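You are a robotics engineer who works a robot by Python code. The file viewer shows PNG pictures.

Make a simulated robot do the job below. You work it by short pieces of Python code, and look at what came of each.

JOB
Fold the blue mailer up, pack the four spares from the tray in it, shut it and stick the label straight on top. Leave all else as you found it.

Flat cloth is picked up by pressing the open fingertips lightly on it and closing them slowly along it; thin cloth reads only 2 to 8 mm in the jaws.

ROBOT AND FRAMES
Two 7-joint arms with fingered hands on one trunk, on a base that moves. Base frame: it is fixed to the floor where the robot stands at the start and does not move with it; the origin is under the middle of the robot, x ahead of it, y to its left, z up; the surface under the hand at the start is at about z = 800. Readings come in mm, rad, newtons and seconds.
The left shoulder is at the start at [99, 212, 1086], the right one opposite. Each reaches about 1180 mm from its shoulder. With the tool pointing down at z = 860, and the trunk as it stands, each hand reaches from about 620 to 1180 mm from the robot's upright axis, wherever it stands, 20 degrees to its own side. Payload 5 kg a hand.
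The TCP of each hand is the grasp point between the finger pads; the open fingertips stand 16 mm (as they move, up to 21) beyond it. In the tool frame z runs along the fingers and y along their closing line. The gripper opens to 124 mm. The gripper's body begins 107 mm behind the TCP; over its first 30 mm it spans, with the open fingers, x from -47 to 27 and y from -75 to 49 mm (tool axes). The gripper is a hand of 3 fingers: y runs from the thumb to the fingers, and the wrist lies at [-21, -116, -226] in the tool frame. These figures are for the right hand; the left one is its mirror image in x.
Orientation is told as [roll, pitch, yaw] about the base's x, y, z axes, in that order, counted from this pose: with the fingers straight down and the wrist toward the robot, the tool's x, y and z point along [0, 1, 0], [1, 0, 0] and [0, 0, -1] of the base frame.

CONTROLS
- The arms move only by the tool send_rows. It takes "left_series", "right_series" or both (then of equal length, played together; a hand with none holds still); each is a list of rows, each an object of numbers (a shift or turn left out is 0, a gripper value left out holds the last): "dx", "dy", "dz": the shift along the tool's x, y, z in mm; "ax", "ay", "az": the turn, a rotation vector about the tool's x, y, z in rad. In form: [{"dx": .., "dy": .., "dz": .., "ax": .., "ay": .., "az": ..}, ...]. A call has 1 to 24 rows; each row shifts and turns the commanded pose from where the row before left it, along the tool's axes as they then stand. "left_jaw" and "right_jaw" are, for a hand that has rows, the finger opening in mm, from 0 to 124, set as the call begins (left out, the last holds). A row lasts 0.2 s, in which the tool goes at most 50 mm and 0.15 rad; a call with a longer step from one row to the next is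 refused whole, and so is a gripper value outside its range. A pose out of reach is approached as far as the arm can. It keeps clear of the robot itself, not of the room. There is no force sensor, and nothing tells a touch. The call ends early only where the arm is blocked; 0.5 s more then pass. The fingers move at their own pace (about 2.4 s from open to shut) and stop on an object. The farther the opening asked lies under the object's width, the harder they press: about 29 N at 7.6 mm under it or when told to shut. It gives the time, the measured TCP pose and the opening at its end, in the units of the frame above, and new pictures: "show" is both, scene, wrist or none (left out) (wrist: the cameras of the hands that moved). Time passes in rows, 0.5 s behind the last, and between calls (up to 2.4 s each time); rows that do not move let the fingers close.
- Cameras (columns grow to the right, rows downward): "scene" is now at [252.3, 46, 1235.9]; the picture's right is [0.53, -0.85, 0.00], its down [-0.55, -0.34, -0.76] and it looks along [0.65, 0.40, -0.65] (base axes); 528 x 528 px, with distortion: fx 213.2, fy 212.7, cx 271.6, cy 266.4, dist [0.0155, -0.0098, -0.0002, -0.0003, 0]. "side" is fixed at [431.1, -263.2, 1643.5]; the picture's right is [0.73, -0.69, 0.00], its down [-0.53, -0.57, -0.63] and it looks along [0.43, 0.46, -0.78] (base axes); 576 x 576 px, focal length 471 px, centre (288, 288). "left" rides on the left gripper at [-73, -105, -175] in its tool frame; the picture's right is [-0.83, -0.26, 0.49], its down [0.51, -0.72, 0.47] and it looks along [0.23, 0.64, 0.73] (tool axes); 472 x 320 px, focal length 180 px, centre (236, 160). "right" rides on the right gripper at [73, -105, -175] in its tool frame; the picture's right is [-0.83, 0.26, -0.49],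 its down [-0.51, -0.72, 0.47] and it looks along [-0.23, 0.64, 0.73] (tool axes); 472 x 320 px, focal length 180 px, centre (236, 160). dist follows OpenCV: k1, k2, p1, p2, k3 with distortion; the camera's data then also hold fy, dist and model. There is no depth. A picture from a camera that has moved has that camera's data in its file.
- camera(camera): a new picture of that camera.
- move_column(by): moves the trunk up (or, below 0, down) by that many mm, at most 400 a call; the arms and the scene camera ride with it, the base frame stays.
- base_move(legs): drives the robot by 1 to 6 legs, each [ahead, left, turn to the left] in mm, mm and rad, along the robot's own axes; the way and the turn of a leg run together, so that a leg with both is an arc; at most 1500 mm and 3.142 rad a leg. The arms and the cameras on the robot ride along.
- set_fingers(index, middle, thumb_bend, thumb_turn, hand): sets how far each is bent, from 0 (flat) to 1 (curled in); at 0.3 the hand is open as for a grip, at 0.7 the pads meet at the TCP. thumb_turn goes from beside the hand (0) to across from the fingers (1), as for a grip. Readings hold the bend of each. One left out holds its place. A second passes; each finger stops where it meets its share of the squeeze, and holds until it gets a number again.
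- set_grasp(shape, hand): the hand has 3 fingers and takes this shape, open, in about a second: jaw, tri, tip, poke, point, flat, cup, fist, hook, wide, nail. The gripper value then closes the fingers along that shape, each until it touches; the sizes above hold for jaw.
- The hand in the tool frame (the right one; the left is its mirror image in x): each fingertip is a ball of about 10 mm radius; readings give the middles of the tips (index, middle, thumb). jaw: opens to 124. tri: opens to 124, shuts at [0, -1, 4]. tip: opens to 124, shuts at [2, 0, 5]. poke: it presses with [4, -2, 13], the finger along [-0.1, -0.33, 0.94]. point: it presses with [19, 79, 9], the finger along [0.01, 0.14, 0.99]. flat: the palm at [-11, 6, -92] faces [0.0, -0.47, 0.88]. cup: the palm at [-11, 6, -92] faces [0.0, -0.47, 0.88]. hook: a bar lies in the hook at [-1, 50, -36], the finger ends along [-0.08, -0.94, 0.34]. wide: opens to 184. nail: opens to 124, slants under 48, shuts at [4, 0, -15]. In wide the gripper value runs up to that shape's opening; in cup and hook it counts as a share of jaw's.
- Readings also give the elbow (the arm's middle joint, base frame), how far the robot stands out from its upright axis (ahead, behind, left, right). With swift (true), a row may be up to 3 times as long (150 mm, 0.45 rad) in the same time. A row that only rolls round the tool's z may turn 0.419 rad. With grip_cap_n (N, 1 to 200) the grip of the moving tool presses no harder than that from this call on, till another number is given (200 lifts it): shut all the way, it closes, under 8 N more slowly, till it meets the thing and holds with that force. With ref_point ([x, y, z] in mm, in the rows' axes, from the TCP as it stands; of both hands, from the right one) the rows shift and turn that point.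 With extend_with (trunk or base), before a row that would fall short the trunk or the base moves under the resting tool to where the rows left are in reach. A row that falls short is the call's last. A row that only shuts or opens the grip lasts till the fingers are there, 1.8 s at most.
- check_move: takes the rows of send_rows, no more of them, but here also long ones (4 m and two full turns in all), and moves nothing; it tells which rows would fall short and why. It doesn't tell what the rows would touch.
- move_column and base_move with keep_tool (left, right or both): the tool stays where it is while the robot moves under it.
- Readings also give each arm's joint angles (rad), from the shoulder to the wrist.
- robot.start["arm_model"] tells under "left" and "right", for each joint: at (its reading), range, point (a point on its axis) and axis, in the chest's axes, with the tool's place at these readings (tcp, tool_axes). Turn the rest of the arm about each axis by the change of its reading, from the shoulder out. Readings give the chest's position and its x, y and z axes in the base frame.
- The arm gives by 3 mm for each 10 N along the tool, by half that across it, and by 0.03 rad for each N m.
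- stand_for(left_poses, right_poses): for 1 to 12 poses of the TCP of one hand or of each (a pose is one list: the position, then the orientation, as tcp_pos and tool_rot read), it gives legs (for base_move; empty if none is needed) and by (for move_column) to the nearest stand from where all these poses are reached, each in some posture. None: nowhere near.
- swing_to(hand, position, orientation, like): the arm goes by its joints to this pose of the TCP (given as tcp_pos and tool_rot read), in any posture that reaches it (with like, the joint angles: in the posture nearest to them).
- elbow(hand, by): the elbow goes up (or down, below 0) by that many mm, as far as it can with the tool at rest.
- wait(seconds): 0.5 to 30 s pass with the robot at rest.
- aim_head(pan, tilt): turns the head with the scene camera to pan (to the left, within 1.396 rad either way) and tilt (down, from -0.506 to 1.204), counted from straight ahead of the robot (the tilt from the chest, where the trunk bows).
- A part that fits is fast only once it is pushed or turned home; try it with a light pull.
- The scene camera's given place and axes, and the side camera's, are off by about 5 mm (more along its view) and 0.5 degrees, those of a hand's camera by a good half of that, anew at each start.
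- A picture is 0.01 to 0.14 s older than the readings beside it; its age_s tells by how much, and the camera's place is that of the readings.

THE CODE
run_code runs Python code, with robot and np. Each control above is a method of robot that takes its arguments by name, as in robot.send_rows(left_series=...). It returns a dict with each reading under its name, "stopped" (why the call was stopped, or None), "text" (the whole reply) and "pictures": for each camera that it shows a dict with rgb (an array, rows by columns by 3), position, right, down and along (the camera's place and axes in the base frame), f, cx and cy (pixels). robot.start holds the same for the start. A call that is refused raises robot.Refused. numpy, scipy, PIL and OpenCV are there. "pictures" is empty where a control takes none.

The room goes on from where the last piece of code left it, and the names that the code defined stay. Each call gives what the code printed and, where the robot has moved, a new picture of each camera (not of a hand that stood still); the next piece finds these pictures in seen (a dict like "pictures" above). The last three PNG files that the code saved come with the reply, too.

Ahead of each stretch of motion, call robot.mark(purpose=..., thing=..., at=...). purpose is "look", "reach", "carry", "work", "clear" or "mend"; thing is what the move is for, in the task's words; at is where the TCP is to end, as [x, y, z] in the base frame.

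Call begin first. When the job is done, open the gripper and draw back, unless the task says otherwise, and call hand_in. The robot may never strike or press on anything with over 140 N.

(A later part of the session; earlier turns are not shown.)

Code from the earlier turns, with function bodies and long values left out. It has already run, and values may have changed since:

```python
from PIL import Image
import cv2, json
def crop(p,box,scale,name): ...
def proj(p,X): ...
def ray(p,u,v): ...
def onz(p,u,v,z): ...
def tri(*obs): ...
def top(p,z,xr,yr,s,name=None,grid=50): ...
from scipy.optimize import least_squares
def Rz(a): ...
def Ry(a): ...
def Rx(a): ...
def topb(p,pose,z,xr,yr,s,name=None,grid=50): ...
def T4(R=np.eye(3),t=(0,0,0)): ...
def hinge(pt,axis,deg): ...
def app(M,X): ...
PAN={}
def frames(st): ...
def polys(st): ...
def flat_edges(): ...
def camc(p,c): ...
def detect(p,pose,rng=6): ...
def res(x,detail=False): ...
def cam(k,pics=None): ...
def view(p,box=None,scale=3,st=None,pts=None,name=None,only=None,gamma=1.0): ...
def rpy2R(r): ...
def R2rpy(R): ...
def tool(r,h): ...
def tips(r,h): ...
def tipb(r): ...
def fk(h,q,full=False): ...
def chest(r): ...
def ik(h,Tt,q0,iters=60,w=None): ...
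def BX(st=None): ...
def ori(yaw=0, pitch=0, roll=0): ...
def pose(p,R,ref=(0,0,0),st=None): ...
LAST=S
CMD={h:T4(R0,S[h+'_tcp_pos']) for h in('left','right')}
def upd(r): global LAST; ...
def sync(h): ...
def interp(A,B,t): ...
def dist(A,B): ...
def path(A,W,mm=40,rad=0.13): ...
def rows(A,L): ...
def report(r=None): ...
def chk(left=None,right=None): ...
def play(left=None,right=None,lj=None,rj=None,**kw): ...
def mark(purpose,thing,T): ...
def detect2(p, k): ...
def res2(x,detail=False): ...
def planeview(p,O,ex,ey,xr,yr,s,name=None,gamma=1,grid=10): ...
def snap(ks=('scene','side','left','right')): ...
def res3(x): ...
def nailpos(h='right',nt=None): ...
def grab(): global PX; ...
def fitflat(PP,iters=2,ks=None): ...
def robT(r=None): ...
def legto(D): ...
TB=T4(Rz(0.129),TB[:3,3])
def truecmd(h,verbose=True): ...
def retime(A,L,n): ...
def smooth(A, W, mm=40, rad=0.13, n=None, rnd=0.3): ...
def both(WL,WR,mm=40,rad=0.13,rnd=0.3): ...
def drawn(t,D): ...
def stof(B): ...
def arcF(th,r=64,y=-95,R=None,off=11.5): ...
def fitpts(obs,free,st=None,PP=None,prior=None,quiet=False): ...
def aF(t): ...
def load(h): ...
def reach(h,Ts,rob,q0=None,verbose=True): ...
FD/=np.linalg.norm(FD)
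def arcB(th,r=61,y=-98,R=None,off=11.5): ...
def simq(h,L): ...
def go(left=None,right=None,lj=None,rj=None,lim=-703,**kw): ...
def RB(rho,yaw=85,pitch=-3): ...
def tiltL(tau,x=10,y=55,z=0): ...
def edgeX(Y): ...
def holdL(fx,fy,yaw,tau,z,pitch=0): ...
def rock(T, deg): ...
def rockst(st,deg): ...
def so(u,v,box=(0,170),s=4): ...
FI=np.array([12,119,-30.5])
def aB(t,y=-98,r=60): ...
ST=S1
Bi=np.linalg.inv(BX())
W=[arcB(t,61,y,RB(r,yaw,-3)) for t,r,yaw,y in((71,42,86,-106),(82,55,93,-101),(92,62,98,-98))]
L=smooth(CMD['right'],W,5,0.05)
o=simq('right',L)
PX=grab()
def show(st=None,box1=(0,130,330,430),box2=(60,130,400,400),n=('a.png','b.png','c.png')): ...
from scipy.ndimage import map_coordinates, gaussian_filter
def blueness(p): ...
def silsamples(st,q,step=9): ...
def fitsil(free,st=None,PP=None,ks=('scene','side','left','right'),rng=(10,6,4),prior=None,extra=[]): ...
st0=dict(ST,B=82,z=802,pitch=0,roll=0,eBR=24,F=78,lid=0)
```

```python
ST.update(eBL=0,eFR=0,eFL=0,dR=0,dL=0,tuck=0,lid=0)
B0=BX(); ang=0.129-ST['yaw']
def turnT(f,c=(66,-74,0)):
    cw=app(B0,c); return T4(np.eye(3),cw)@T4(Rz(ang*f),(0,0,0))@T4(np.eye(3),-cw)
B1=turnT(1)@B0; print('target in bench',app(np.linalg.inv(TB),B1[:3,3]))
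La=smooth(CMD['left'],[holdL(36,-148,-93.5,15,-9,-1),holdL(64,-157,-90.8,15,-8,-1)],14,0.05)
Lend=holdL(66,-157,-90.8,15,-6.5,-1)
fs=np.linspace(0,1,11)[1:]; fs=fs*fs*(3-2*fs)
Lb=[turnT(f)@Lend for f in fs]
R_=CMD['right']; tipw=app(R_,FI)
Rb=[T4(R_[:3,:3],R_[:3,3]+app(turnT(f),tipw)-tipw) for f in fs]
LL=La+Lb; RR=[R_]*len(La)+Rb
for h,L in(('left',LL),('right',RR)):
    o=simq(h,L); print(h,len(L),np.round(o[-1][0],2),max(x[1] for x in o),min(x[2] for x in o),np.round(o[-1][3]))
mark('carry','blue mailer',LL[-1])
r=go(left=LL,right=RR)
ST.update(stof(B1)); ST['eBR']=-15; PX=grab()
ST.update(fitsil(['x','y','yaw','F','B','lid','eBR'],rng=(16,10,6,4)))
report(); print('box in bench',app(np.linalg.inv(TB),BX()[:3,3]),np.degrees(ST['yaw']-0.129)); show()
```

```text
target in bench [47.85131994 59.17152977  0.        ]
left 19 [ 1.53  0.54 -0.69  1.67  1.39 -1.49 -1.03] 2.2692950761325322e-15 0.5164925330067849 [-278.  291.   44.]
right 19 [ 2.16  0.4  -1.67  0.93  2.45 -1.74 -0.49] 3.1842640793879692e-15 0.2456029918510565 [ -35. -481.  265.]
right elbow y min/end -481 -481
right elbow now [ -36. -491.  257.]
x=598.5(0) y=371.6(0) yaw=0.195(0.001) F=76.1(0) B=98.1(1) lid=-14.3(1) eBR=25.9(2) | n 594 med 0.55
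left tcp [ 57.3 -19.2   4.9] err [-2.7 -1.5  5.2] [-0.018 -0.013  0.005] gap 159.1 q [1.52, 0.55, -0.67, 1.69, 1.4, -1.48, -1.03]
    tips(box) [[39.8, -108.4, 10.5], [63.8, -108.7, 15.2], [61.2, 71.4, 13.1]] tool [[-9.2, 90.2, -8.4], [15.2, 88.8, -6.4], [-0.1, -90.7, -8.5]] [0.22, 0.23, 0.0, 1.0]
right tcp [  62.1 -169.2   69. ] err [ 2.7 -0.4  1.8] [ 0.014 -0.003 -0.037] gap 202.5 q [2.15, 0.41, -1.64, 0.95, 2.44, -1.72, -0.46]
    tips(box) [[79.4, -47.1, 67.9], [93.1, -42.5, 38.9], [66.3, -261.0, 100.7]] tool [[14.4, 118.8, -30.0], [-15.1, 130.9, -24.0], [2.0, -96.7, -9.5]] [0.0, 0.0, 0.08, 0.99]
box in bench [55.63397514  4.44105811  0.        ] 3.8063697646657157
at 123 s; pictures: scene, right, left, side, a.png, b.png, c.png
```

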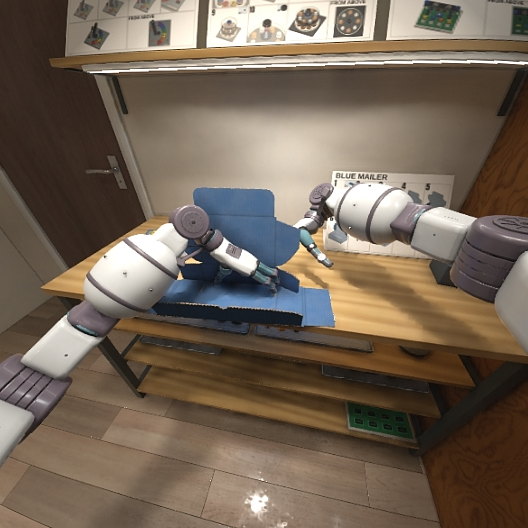

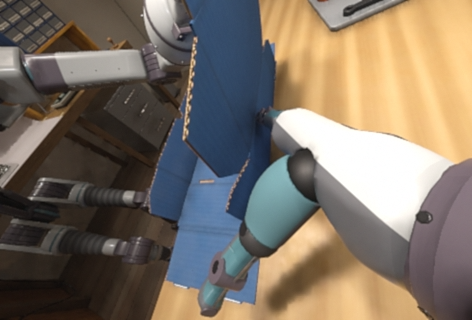

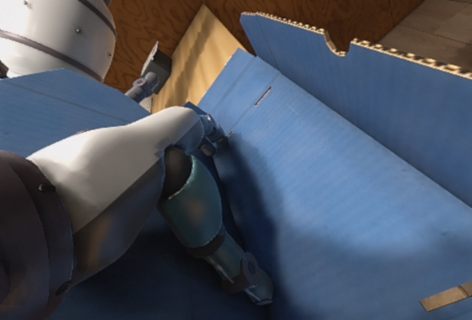

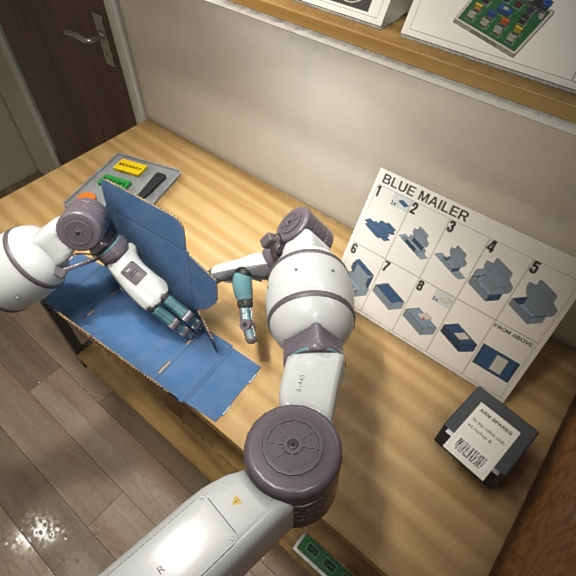

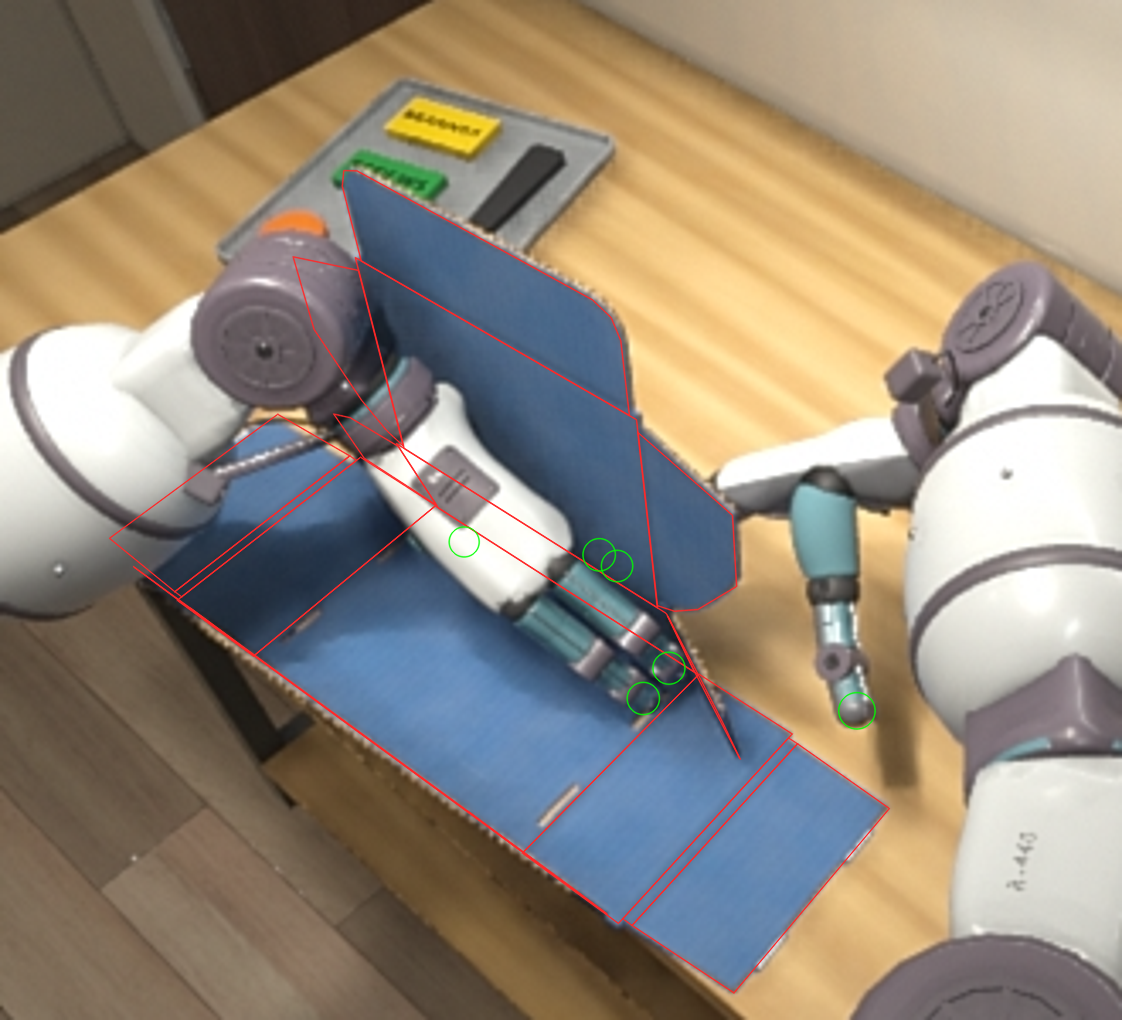

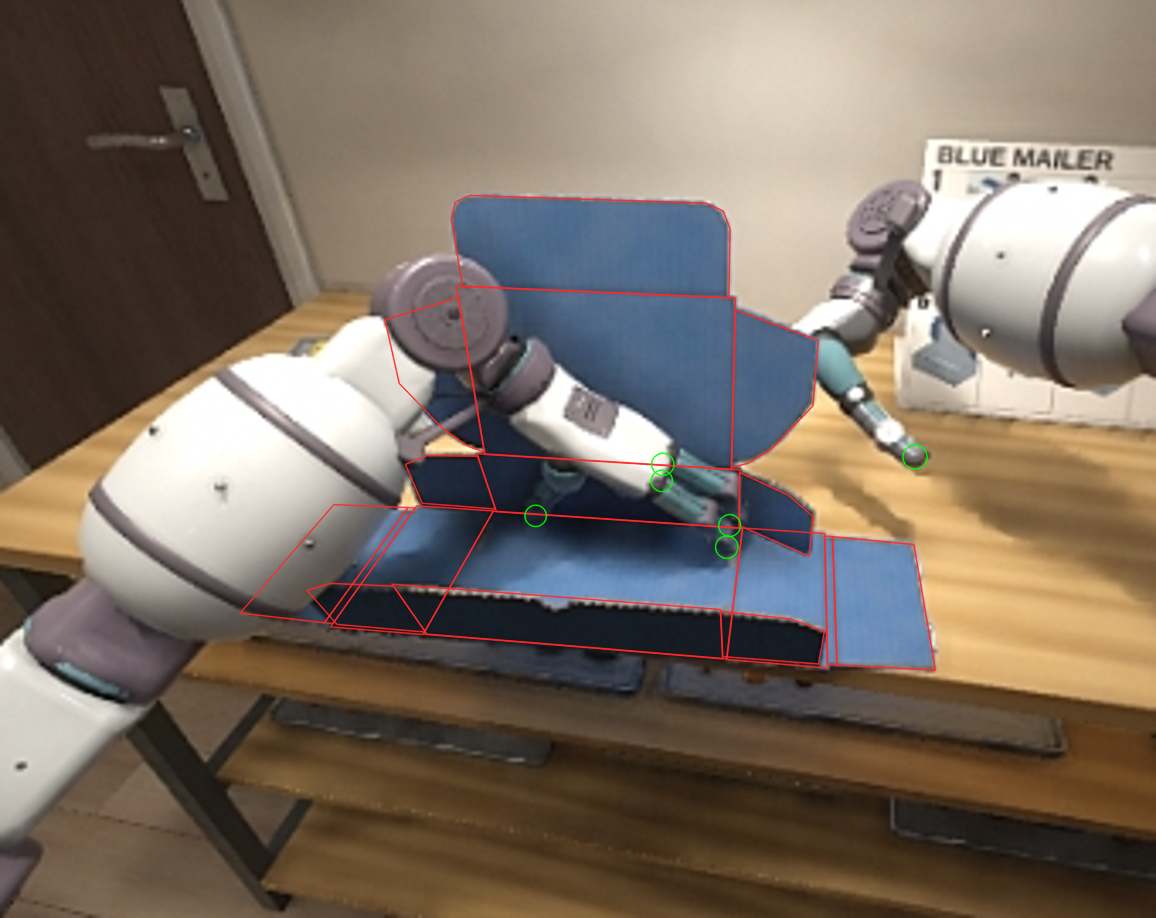

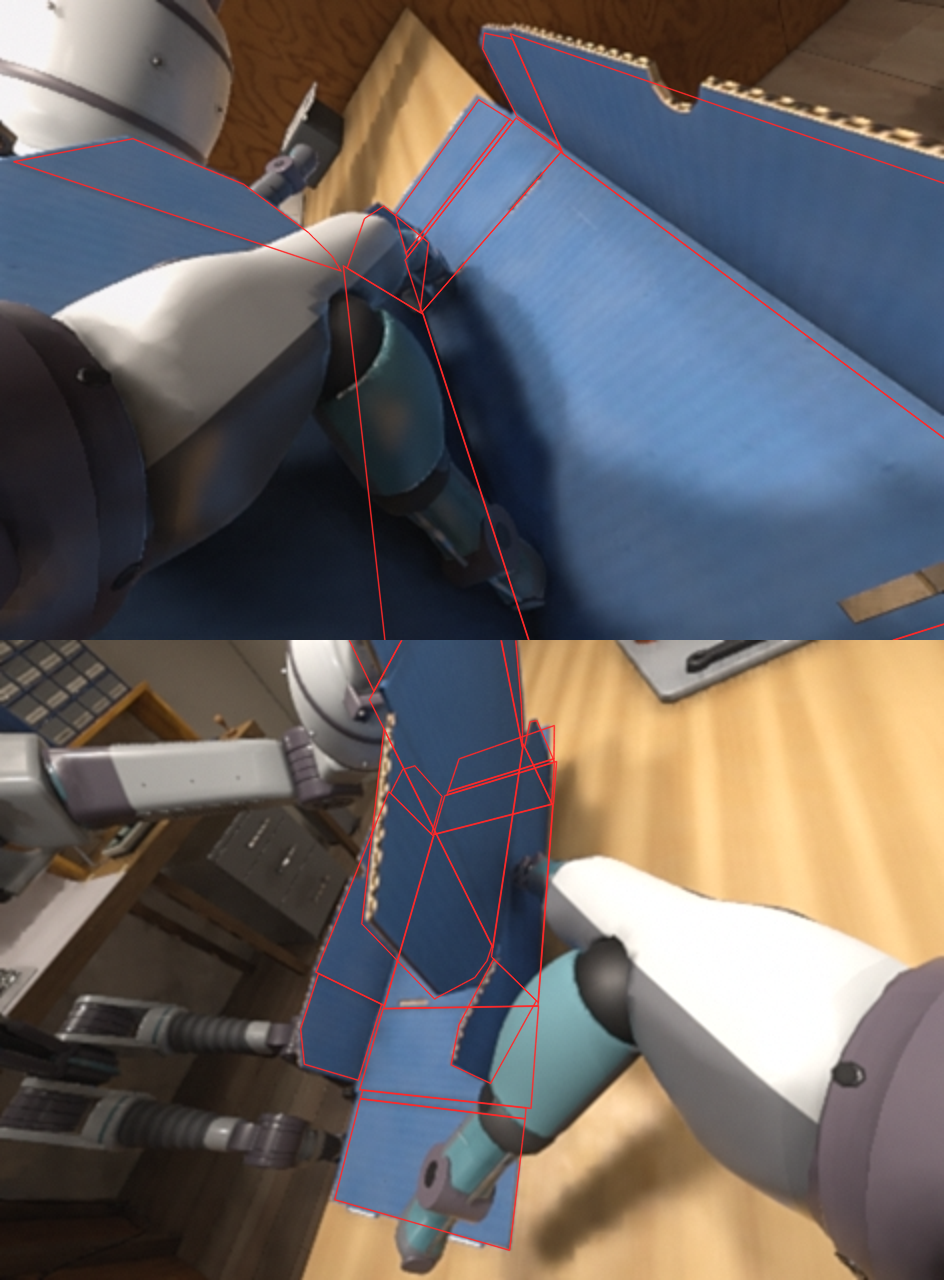

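```python
def t2(a,b,h):
    X=tri([(cam('side',PX),*so(*a,(0,130),3.4)),(cam('scene',PX),*so(*b,(60,130),3.4))]) if False else None
    A=np.zeros((3,3));bb=np.zeros(3)
    for k,uv in(('side',so(*a,(0,130),3.4)),('scene',so(*b,(60,130),3.4))):
        q=cam(k,PX); d=ray(q,*uv); d=d/np.linalg.norm(d); M=np.eye(3)-np.outer(d,d); A+=M; bb+=M@q['position']
    return np.round(app(np.linalg.inv(tool(LAST,h)),np.linalg.solve(A,bb)))
print('L idx MCP',t2((512,608),(645,480),'left'),'mid MCP',t2((562,570),(675,455),'left'),'PIP',t2((593,657),(712,513),'left'),t2((637,628),(735,490),'left'))
print('L wrist disc',t2((265,352),(454,313),'left'),'cam',t2((205,487),(412,445),'left'),'plate',t2((456,487),(591,410),'left'),'cuff',t2((370,420),(515,385),'left'))
print('R thumb',t2((825,478),(815,338),'right'),t2((833,588),(855,393),'right'),t2((832,663),(888,432),'right'),'wrist disc',t2((985,313),(880,215),'right'))
```

```text
L idx MCP [ -18.   33. -102.] mid MCP [  14.   47. -102.] PIP [-12.  80. -65.] [ 15.  93. -66.]
L wrist disc [  -3.  -85. -249.] cam [ -76. -102. -195.] plate [  11.  -13. -149.] cuff [   9.  -69. -173.]
R thumb [  14.  -28. -124.] [ 10. -57. -69.] [ 14. -79. -30.] wrist disc [  14.  -96. -236.]
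at 123 s; pictures: none, as the robot has not moved
```

```python
from matplotlib.path import Path as MPath
def balls(h,tp=None):
    tp=np.array(LAST[h+'_fingertips'] if tp is None else tp,float); m=1 if h=='right' else -1; out=[]
    def seg(n,a,b,ra,rb,k=5):
        for t in np.linspace(0,1,k): out.append((n,np.array(a)*(1-t)+np.array(b)*t,ra*(1-t)+rb*t))
    for n,x,t in(('idx',14*m,tp[0]),('mid',-15*m,tp[1])):
        M=np.array([x,36,-96.]); d=t-M; L=np.linalg.norm(d); u=d/L; nn=np.array([0,u[2],-u[1]]); P=M+u*L*0.5+nn*np.sqrt(max(0,59**2-L*L/4))
        seg(n+'P',M,P,12,12); seg(n+'D',P,t*0.8+P*0.2,12,10,4); out.append((n+'T',t,10))
    M=np.array([3*m,-24,-120.]); t=tp[2]; d=t-M; L=np.linalg.norm(d); u=d/L; nn=np.array([0,-u[2],u[1]]); P=M+u*L*0.66+nn*np.sqrt(max(0,133**2-L*L))*0.4
    seg('thP',M,M*0.3+P*0.7,19,14); seg('thD',P,t*0.75+P*0.25,12,10,4); out.append(('thT',t,10))
    for x in(-14,10): seg('palm',(x*m,24,-104),(x*m,-40,-145),17,24,6)
    seg('cuff',(-10*m,-62,-168),(-14*m,-80,-195),36,38,3)
    for x in(-38,-5): out.append(('wrist',np.array([x*m,-105,-230.]),45))
    out.append(('cam',np.array([73*m,-105,-180.]),20))
    return out
def pdist(P,poly):
    poly=np.array(poly,float); ins=MPath(poly).contains_points(P[:,:2]); d=np.full(len(P),1e9)
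    for a,b in zip(poly,np.roll(poly,-1,0)):
        t=np.clip((P[:,:2]-a)@(b-a)/((b-a)@(b-a)),0,1); d=np.minimum(d,np.linalg.norm(P[:,:2]-a-t[:,None]*(b-a),axis=1))
    return np.where(ins,np.abs(P[:,2]),np.hypot(d,P[:,2]))
def clear(h,T,st=None,tp=None,th=8):
    st=st or ST; Bs=balls(h,tp); C=app(T,[b[1] for b in Bs]); r=np.array([b[2] for b in Bs]); Fm=frames(st); out=[]
    for k in PAN:
        d=pdist(app(np.linalg.inv(Fm[k]),C),PAN[k][3])-r-1.5; best={}
        for b,x in zip(Bs,d):
            if x<th: best[b[0]]=min(best.get(b[0],99),x)
        if best: out.append(k+':'+','.join('%s%+d'%(n,round(x)) for n,x in best.items()))
    Ct=app(np.linalg.inv(TB),C); d=np.where(Ct[:,0]>0,Ct[:,2],np.hypot(Ct[:,0],np.maximum(Ct[:,2],0)))-r
    if d.min()<th: out.append('bench:%s%+d'%(Bs[d.argmin()][0],round(d.min())))
    return ' '.join(out)
print('now L',clear('left',tool(LAST,'left'))); print('now R',clear('right',tool(LAST,'right')))
TPF=[(12,119,-30.5),(-15.1,130.9,-24),(2,-96.7,-9.5)]
TPW=[(-8.6,89,-7.3),(15.5,89,-7),(0,-90.5,-8.3)]
for tau,fx,fy in((38,8,10),(45,12,10),(45,12,30)):
    H=holdL(fx,fy,-90,tau,1,-1); print(tau,fx,fy,np.round(app(np.linalg.inv(BX())@H,TPW)).tolist())
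    for Bq in(125,135,145): print('   ',Bq,clear('left',H,dict(ST,B=Bq,lid=0,eBR=0),TPW))
    o=simq('left',smooth(CMD['left'],[H])); print('   ',np.round(o[-1][0],2),o[-1][1:3],np.round(o[-1][3]))
```

```text
Traceback (most recent call last):
  File "code68", line 1, in <module>
    from matplotlib.path import Path as MPath
ModuleNotFoundError: No module named 'matplotlib'
at 123 s; pictures: none, as the robot has not moved
```

```python
def balls(h,tp=None):
    tp=np.array(LAST[h+'_fingertips'] if tp is None else tp,float); m=1 if h=='right' else -1; out=[]
    def seg(n,a,b,ra,rb,k=5):
        for t in np.linspace(0,1,k): out.append((n,np.array(a)*(1-t)+np.array(b)*t,ra*(1-t)+rb*t))
    for n,x,t in(('idx',14*m,tp[0]),('mid',-15*m,tp[1])):
        M=np.array([x,36,-96.]); d=t-M; L=np.linalg.norm(d); u=d/L; nn=np.array([0,u[2],-u[1]]); P=M+u*L*0.5+nn*np.sqrt(max(0,59**2-L*L/4))
        seg(n+'P',M,P,12,12); seg(n+'D',P,t*0.8+P*0.2,12,10,4); out.append((n+'T',t,10))
    M=np.array([3*m,-24,-120.]); t=tp[2]; d=t-M; L=np.linalg.norm(d); u=d/L; nn=np.array([0,-u[2],u[1]]); P=M+u*L*0.66+nn*np.sqrt(max(0,133**2-L*L))*0.4
    seg('thP',M,M*0.3+P*0.7,19,14); seg('thD',P,t*0.75+P*0.25,12,10,4); out.append(('thT',t,10))
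    for x in(-14,10): seg('palm',(x*m,24,-104),(x*m,-40,-145),17,24,6)
    seg('cuff',(-10*m,-62,-168),(-14*m,-80,-195),36,38,3)
    for x in(-38,-5): out.append(('wrist',np.array([x*m,-105,-230.]),45))
    out.append(('cam',np.array([73*m,-105,-180.]),20))
    return out
def pdist(P,poly):
    poly=np.array(poly,float); d=np.full(len(P),1e9); cr=[]
    for a,b in zip(poly,np.roll(poly,-1,0)):
        t=np.clip((P[:,:2]-a)@(b-a)/((b-a)@(b-a)),0,1); d=np.minimum(d,np.linalg.norm(P[:,:2]-a-t[:,None]*(b-a),axis=1))
        cr.append((b-a)[0]*(P[:,1]-a[1])-(b-a)[1]*(P[:,0]-a[0]))
    cr=np.array(cr); ins=(cr>=0).all(0)|(cr<=0).all(0)
    return np.where(ins,np.abs(P[:,2]),np.hypot(d,P[:,2]))
def clear(h,T,st=None,tp=None,th=8):
    st=st or ST; Bs=balls(h,tp); C=app(T,[b[1] for b in Bs]); r=np.array([b[2] for b in Bs]); Fm=frames(st); out=[]
    for k in PAN:
        d=pdist(app(np.linalg.inv(Fm[k]),C),PAN[k][3])-r-1.5; best={}
        for b,x in zip(Bs,d):
            if x<th: best[b[0]]=min(best.get(b[0],99),x)
        if best: out.append(k+':'+','.join('%s%+d'%(n,round(x)) for n,x in best.items()))
    Ct=app(np.linalg.inv(TB),C); d=np.where(Ct[:,0]>0,Ct[:,2],np.hypot(Ct[:,0],np.maximum(Ct[:,2],0)))-r
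    if d.min()<th: out.append('bench:%s%+d'%(Bs[d.argmin()][0],round(d.min())))
    return ' '.join(out)
print('now L',clear('left',tool(LAST,'left'))); print('now R',clear('right',tool(LAST,'right')))
TPF=[(12,119,-30.5),(-15.1,130.9,-24),(2,-96.7,-9.5)]
TPW=[(-8.6,89,-7.3),(15.5,89,-7),(0,-90.5,-8.3)]
for tau,fx,fy in((38,8,10),(45,12,10),(45,12,30)):
    H=holdL(fx,fy,-90,tau,1,-1); print(tau,fx,fy,np.round(app(np.linalg.inv(BX())@H,TPW)).tolist())
    for Bq in(125,135,145): print('   ',Bq,clear('left',H,dict(ST,B=Bq,lid=0,eBR=0),TPW))
    o=simq('left',smooth(CMD['left'],[H])); print('   ',np.round(o[-1][0],2),o[-1][1:3],np.round(o[-1][3]))
```

```text
now L base:idxT-3,midT+2,thT+0 B:midP+5,midD+1,midT-1,thD+4,thT+2 lid:midP+5,midD+5,wrist-2 tuck:wrist-2 dL:wrist+5 eBR:midD+3,midT+2 dR:midP+6,midD+6 oR:idxT+3,midT+6 bench:idxT+0
now R B:idxT+1 lid:idxT+5
38 8 10 [[1.0, 10.0, 8.0], [21.0, 10.0, 22.0], [6.0, 189.0, 16.0]]
    125 base:idxD+3,idxT-6 oL:thT+3 sL:thT+4 bench:idxT-2
    135 base:idxD+3,idxT-6 lid:midP+1,midD+5,palm-11 dL:palm-16,cuff-19 oL:thT+3 sL:thT+4 bench:idxT-2
    145 base:idxD+3,idxT-6 B:midD-1,midT+4 lid:idxP+4,midP-12,midD-12,thP-9,palm-19 dL:thP-20,palm-25,cuff-7 oL:thT+3 sL:thT+4 bench:idxT-2
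    [ 1.21  0.85 -0.46  2.01  1.32 -1.16 -1.19] (np.float64(8.9304554152596e-16), np.float64(0.5039083760726699)) [-437.  386.   28.]
45 12 10 [[6.0, 10.0, 7.0], [23.0, 10.0, 24.0], [9.0, 189.0, 16.0]]
    125 base:idxD+1,idxT-7 F:palm-1 eFL:palm+2 oL:thT+2 sL:thT+4 bench:idxT-3
    135 base:idxD+1,idxT-7 F:palm-1 lid:palm+1 eFL:palm+2 dL:palm-2,cuff-6 oL:thT+2 sL:thT+4 bench:idxT-3
    145 base:idxD+1,idxT-7 F:palm-1 B:midD-1,midT+1 lid:midP-13,midD-11,thP-5,palm-16 eFL:palm+2 dL:thP-9,palm-16,cuff-18 oL:thT+2 sL:thT+4 bench:idxT-3
    [ 1.14  0.86 -0.44  2.05  1.27 -1.04 -1.25] (np.float64(6.729734209836605e-16), np.float64(0.4657018736523053)) [-457.  388.   21.]
45 12 30 [[6.0, 30.0, 7.0], [23.0, 30.0, 24.0], [9.0, 209.0, 16.0]]
    125 base:idxD+1,idxT-7 F:palm+1 eFL:palm+2 oL:thT+8 sL:thT+4 iL:thT+2 bench:idxT-3
    135 base:idxD+1,idxT-7 F:palm+1 lid:palm+4 eFL:palm+2 dL:palm-2,cuff-2 oL:thT+8 sL:thT+4 iL:thT+2 bench:idxT-3
    145 base:idxD+1,idxT-7 F:palm+1 B:midD-1,midT+1 lid:midP-13,midD-11,palm-16 eFL:palm+2 dL:thP-9,palm-16,cuff-13 oL:thT+8 sL:thT+4 iL:thT+2 bench:idxT-3
    [ 1.13  0.88 -0.41  2.03  1.31 -1.04 -1.29] (np.float64(4.514483719601031e-16), np.float64(0.48298154703055385)) [-467.  394.   26.]
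at 123 s; pictures: none, as the robot has not moved
```

```python
Bi=np.linalg.inv(BX()); print(np.round(app(Bi@CMD['right'],FI)),np.round((Bi@CMD['right'])[:3,:3]@FD,2))
def pB(t,y,rho,yaw,r=62,pitch=-3): return arcB(t,r,y,RB(rho,yaw,pitch))
for y in(-10,20):
    K=[pose((140,y,62),RB(62,114,-3),FI),pB(85,y,62,112),pB(105,y,55,108),pB(125,y,38,104),pB(140,y,22,100,60),pB(152,y,12,98,58)]
    q=None; A=CMD['right']; LL=[]
    for T,Bq in zip(K,(58,80,100,118,132,142)):
        LL+=smooth(A,[T],20,0.1); A=T; o=simq('right',LL)[-1]
        print(y,Bq,np.round(o[0],2),'%.3f %.2f'%o[1:3],np.round(o[3]),clear('right',T,dict(ST,B=Bq,lid=0 if Bq<135 else -8,eBR=0),TPF))
```

```text
[ 74. -46.  63.] [-0.38  0.77 -0.52]
-10 58 [ 2.14  0.13 -1.66  0.42  2.42 -1.9  -0.62] 0.000 0.10 [ -32. -354.  255.] dR:thP+1
-10 80 [ 2.15  0.35 -1.65  0.89  2.44 -1.69 -0.42] 0.000 0.32 [ -32. -460.  260.] B:idxD+1,idxT-5 lid:idxD+2,idxT+3
-10 100 [ 2.16  0.45 -1.63  1.11  2.4  -1.54 -0.41] 0.000 0.46 [ -39. -508.  264.] B:idxD+3,idxT-6,midT+4 lid:idxD+4,idxT+3
-10 118 [ 2.17  0.54 -1.62  1.3   2.27 -1.37 -0.52] 0.000 0.59 [ -48. -546.  269.] B:idxD+1,idxT-8,midD+6,midT+0 lid:idxD+3,idxT+2
-10 132 [ 2.17  0.6  -1.62  1.45  2.14 -1.22 -0.61] 0.000 0.72 [ -58. -574.  271.] B:idxD+1,idxT-9,midD+5,midT-2 lid:idxD+4,idxT+4
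-10 142 [ 2.17  0.63 -1.62  1.53  2.04 -1.13 -0.67] 0.000 0.80 [ -63. -588.  271.] B:idxD-1,idxT-11,midD+2,midT-5 lid:idxD+4,idxT+5
20 58 [ 2.14  0.04 -1.67  0.3   2.42 -1.93 -0.64] 0.000 0.08 [ -39. -312.  252.] dR:thP+0,thD-9
20 80 [ 2.15  0.3  -1.64  0.86  2.44 -1.68 -0.41] 0.000 0.33 [ -30. -436.  258.] B:idxD+1,idxT-5 lid:idxD+2,idxT+3 dR:thP+6,thD-4
20 100 [ 2.15  0.4  -1.62  1.08  2.4  -1.53 -0.39] 0.000 0.47 [ -35. -485.  263.] B:idxD+3,idxT-6,midT+4 lid:idxD+4,idxT+3
20 118 [ 2.16  0.49 -1.61  1.27  2.27 -1.36 -0.5 ] 0.000 0.60 [ -42. -523.  267.] B:idxD+1,idxT-8,midD+6,midT+0 lid:idxD+3,idxT+2
20 132 [ 2.17  0.55 -1.61  1.42  2.13 -1.2  -0.59] 0.000 0.73 [ -50. -551.  270.] B:idxD+1,idxT-9,midD+5,midT-2 lid:idxD+4,idxT+4 eBR:thD-1,thT-3
20 142 [ 2.17  0.58 -1.62  1.51  2.04 -1.11 -0.64] 0.000 0.80 [ -54. -565.  271.] B:idxD-1,idxT-11,midD+2,midT-5 lid:idxD+4,idxT+5 eBR:thD+0,thT-3
at 123 s; pictures: none, as the robot has not moved
```

```python
mark('work','rear right ear of the blue mailer',CMD['left'])
r=upd(robot.set_fingers(middle=0.0,hand='left'))
r=upd(robot.wait(seconds=1.5))
PX=grab(); ST.update(fitsil(['x','y','yaw','F','B','lid','eBR'],dict(ST,eBR=5),rng=(10,6,4))); report(); show()
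```

```text
x=598.9(0) y=372.4(0) yaw=0.188(0.001) F=76.3(0) B=97.8(1) lid=-13.6(1) eBR=12.6(1) | n 595 med 0.48
left tcp [ 57.2 -19.3   4.6] err [-2.3 -1.3  4.9] [-0.016 -0.014  0.001] gap 163.5 q [1.52, 0.54, -0.67, 1.69, 1.4, -1.48, -1.03]
    tips(box) [[41.3, -108.3, 10.6], [54.5, -153.6, 38.5], [61.9, 69.2, 12.8]] tool [[-7.8, 89.8, -8.6], [15.4, 134.1, -31.1], [0.9, -88.7, -8.1]] [0.22, 0.0, 0.14, 1.0]
right tcp [  62.4 -169.4   69.4] err [ 2.3 -0.2  2.2] [ 0.009 -0.001 -0.032] gap 204.0 q [2.15, 0.41, -1.64, 0.94, 2.43, -1.73, -0.46]
    tips(box) [[79.4, -44.2, 68.5], [91.9, -42.4, 38.6], [67.7, -260.9, 101.6]] tool [[14.9, 121.3, -31.9], [-15.1, 130.9, -24.0], [2.0, -96.7, -9.5]] [0.0, 0.0, 0.08, 0.99]
at 125 s; pictures: scene, left, side, a.png, b.png, c.png
```

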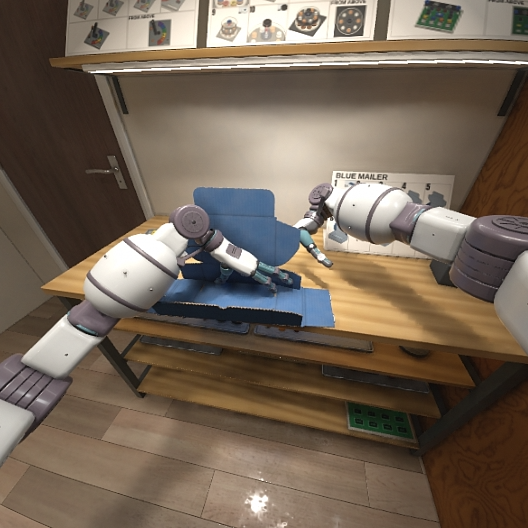

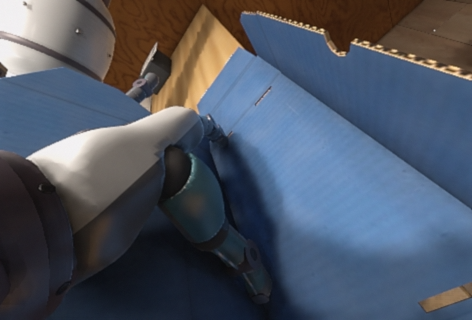

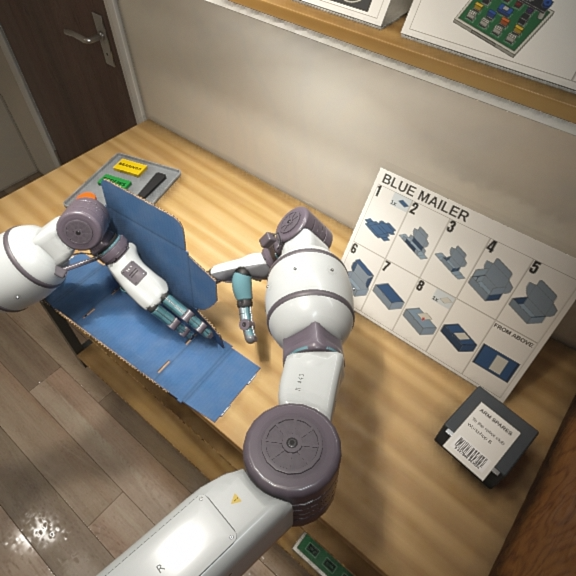

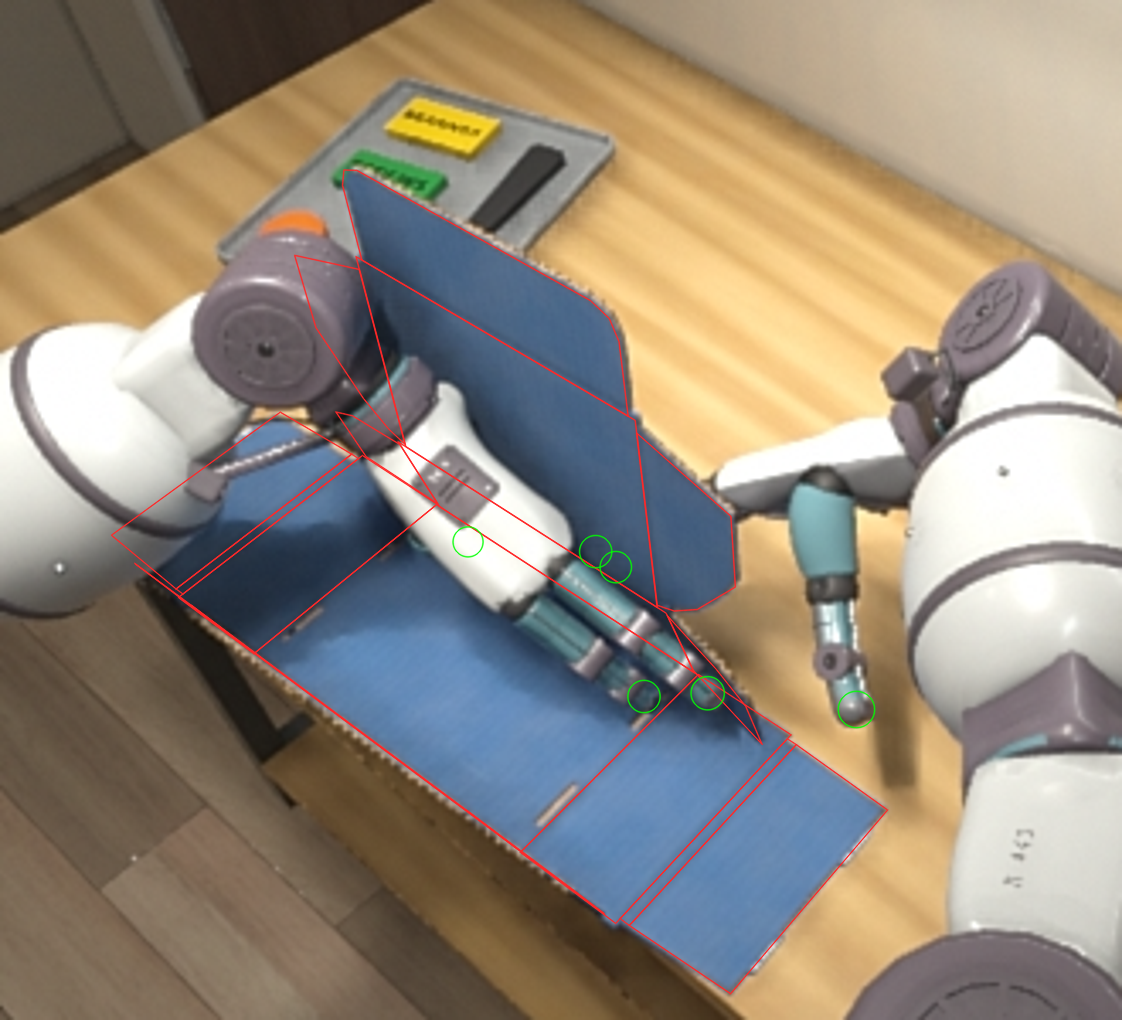

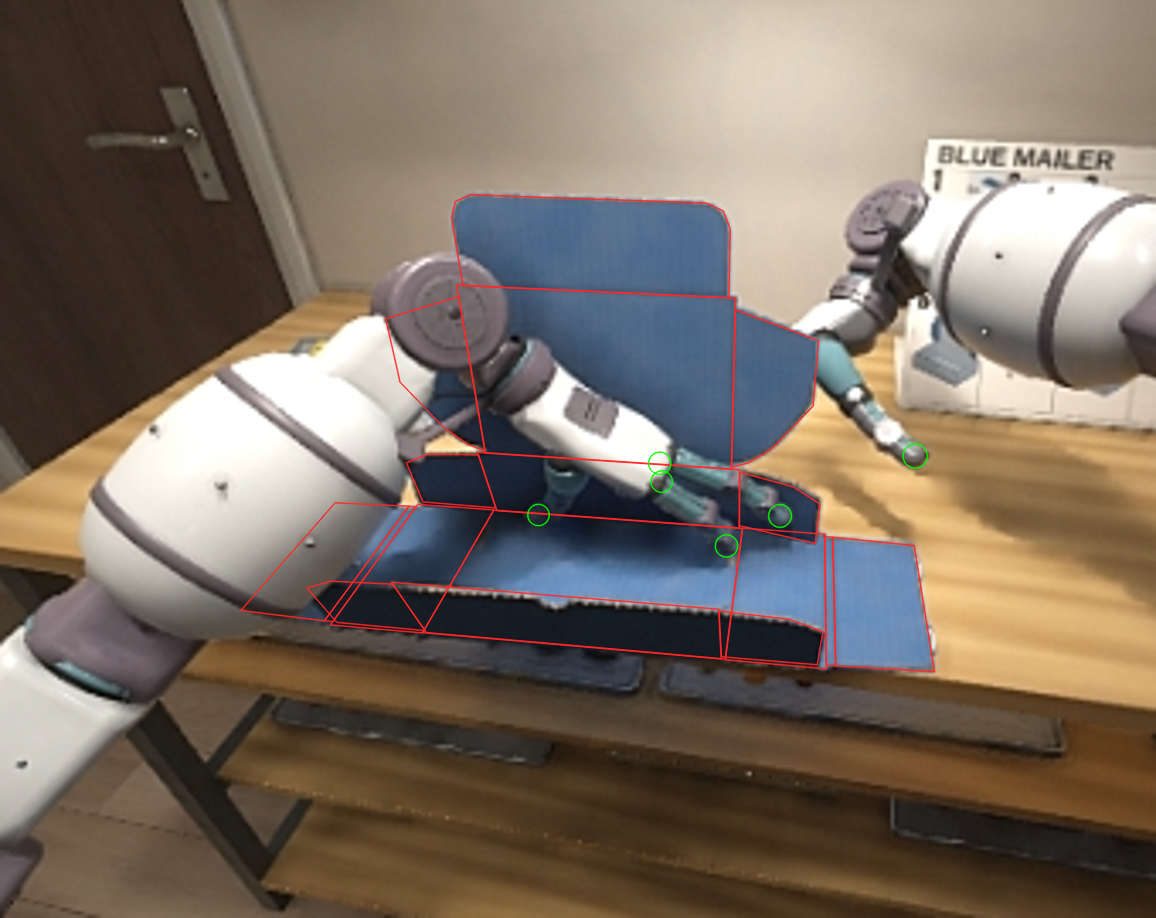

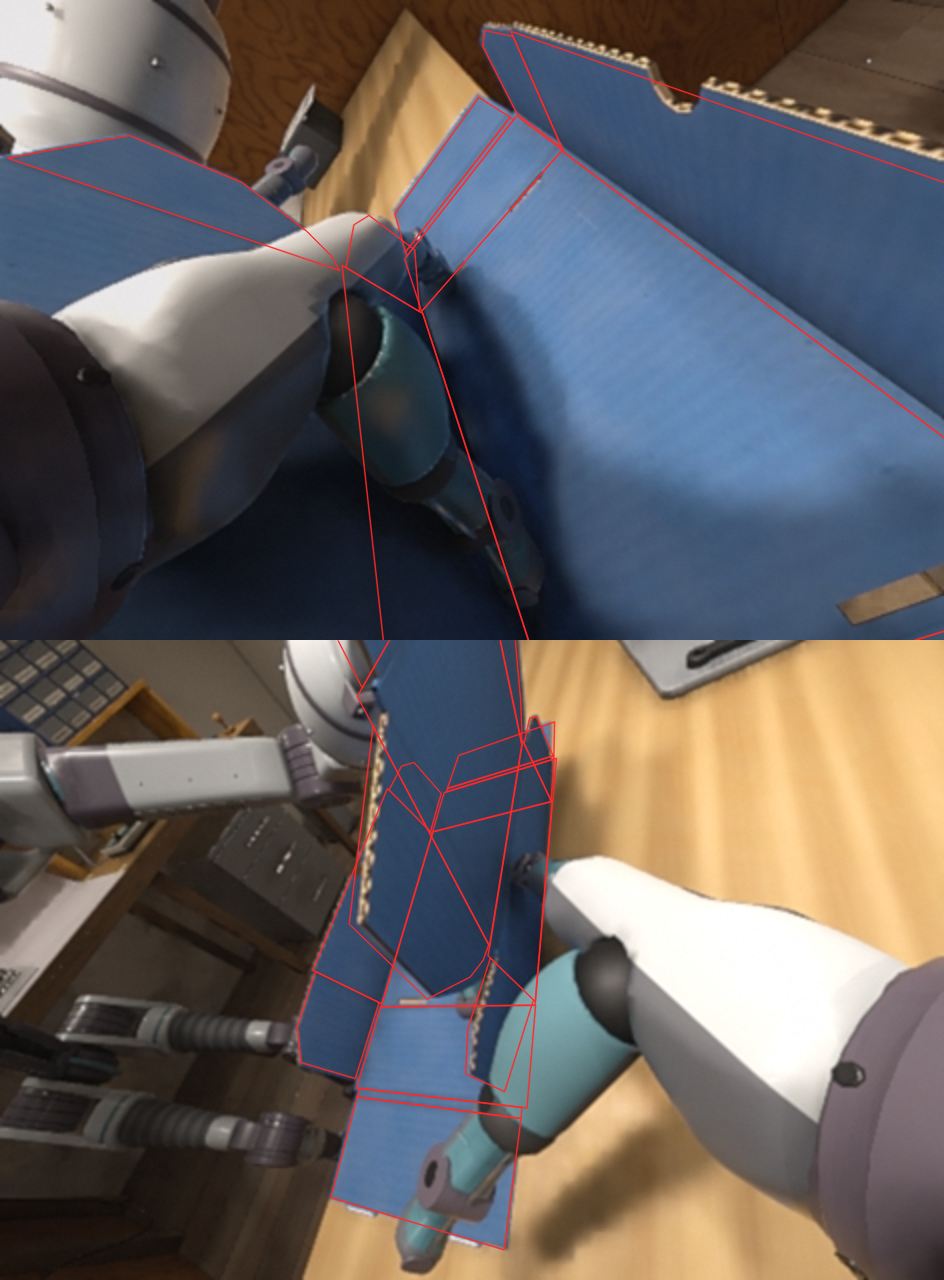

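```python
Bi=np.linalg.inv(BX())
def holdeq(fx,fy,tau,z,yaw=-90,dz=1.0,tp=TPW):
    best=min(np.arange(-8,8,0.1),key=lambda p:abs(np.diff(app(Bi@holdL(fx,fy,yaw,tau,0,p),[tp[0],tp[2]])[:,2])[0]-dz))
    H=holdL(fx,fy,yaw,tau,0,best); H[2,3]+=z-app(Bi@H,tp[0])[2]; return H
Rback=smooth(CMD['right'],[pose((112,-40,64),RB(62,112,-3),FI),pose((140,-32,62),RB(62,108,-3),FI)],11,0.05)
Lup=CMD['left'].copy(); Lup[2,3]+=14
Lm=smooth(CMD['left'],[Lup,holdeq(25,-30,30,24),holdeq(12,12,44,20)],22,0.09)
Lp=smooth(Lm[-1],[holdeq(12,12,44,2)],5,0.05)
LL=[CMD['left']]*len(Rback)+Lm+Lp
for T in LL[len(Rback)::2]: print(clear('left',T,dict(ST,B=58,lid=-5,eBR=17),TPW))
print(clear('right',Rback[-1],dict(ST,B=58,lid=-5,eBR=17),TPF), len(LL))
mark('reach','floor of the blue mailer',LL[-1])
r=go(left=LL,right=Rback,lj=158)
PX=grab(); ST.update(fitsil(['x','y','yaw','F','B','lid','eBR'],dict(ST,B=60,lid=-5,eBR=17),rng=(16,10,6,4))); report(); show()
```

```text
base:idxT+4 bench:idxT+7
base:idxT+8

base:idxT+6 oL:thT+8
base:idxD+6,idxT-2 F:palm+4 eFL:palm+5 oL:thD+6,thT-1 sL:thD+8,thT+0 iL:thT+4 bench:idxT+1
base:idxD-3,idxT-12,midT+5 F:palm-2 eFL:palm-2 oL:thD-3,thT-10 sL:thD+0,thT-7 iL:thD+6,thT+0 bench:idxT-8
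lid:idxP+2,palm+2 dR:idxP+3,thP-8,palm-7 16
right elbow y min/end -476 -444
right elbow now [ -29. -444.  256.]
x=591.2(0) y=387.1(0) yaw=0.185(0.001) F=77.5(0) B=55.3(1) lid=-2.2(1) eBR=18.9(1) | n 624 med 0.55
left tcp [22.5 83.3  6.6] err [-1.8 -1.   6.7] [-0.006 -0.009  0.005] gap 158.5 q [1.12, 0.84, -0.4, 2.0, 1.37, -1.05, -1.35]
    tips(box) [[11.0, -5.5, 11.9], [27.9, -5.6, 25.5], [21.9, 173.0, 11.9]] tool [[-5.4, 89.1, -8.1], [16.2, 89.4, -6.0], [4.2, -89.4, -8.0]] [0.22, 0.23, 0.0, 1.0]
right tcp [ 112.8 -167.3   65.2] err [-0.2 -0.8 -1.2] [0.008 0.003 0.002] gap 202.1 q [2.13, 0.31, -1.63, 0.72, 2.44, -1.74, -0.46]
    tips(box) [[141.4, -46.4, 64.3], [156.7, -44.7, 34.1], [106.1, -258.4, 97.7]] tool [[16.3, 119.6, -29.6], [-15.1, 130.9, -24.0], [3.1, -96.5, -8.6]] [0.0, 0.0, 0.0, 0.95]
at 129 s; pictures: scene, right, left, side, a.png, b.png, c.png
```

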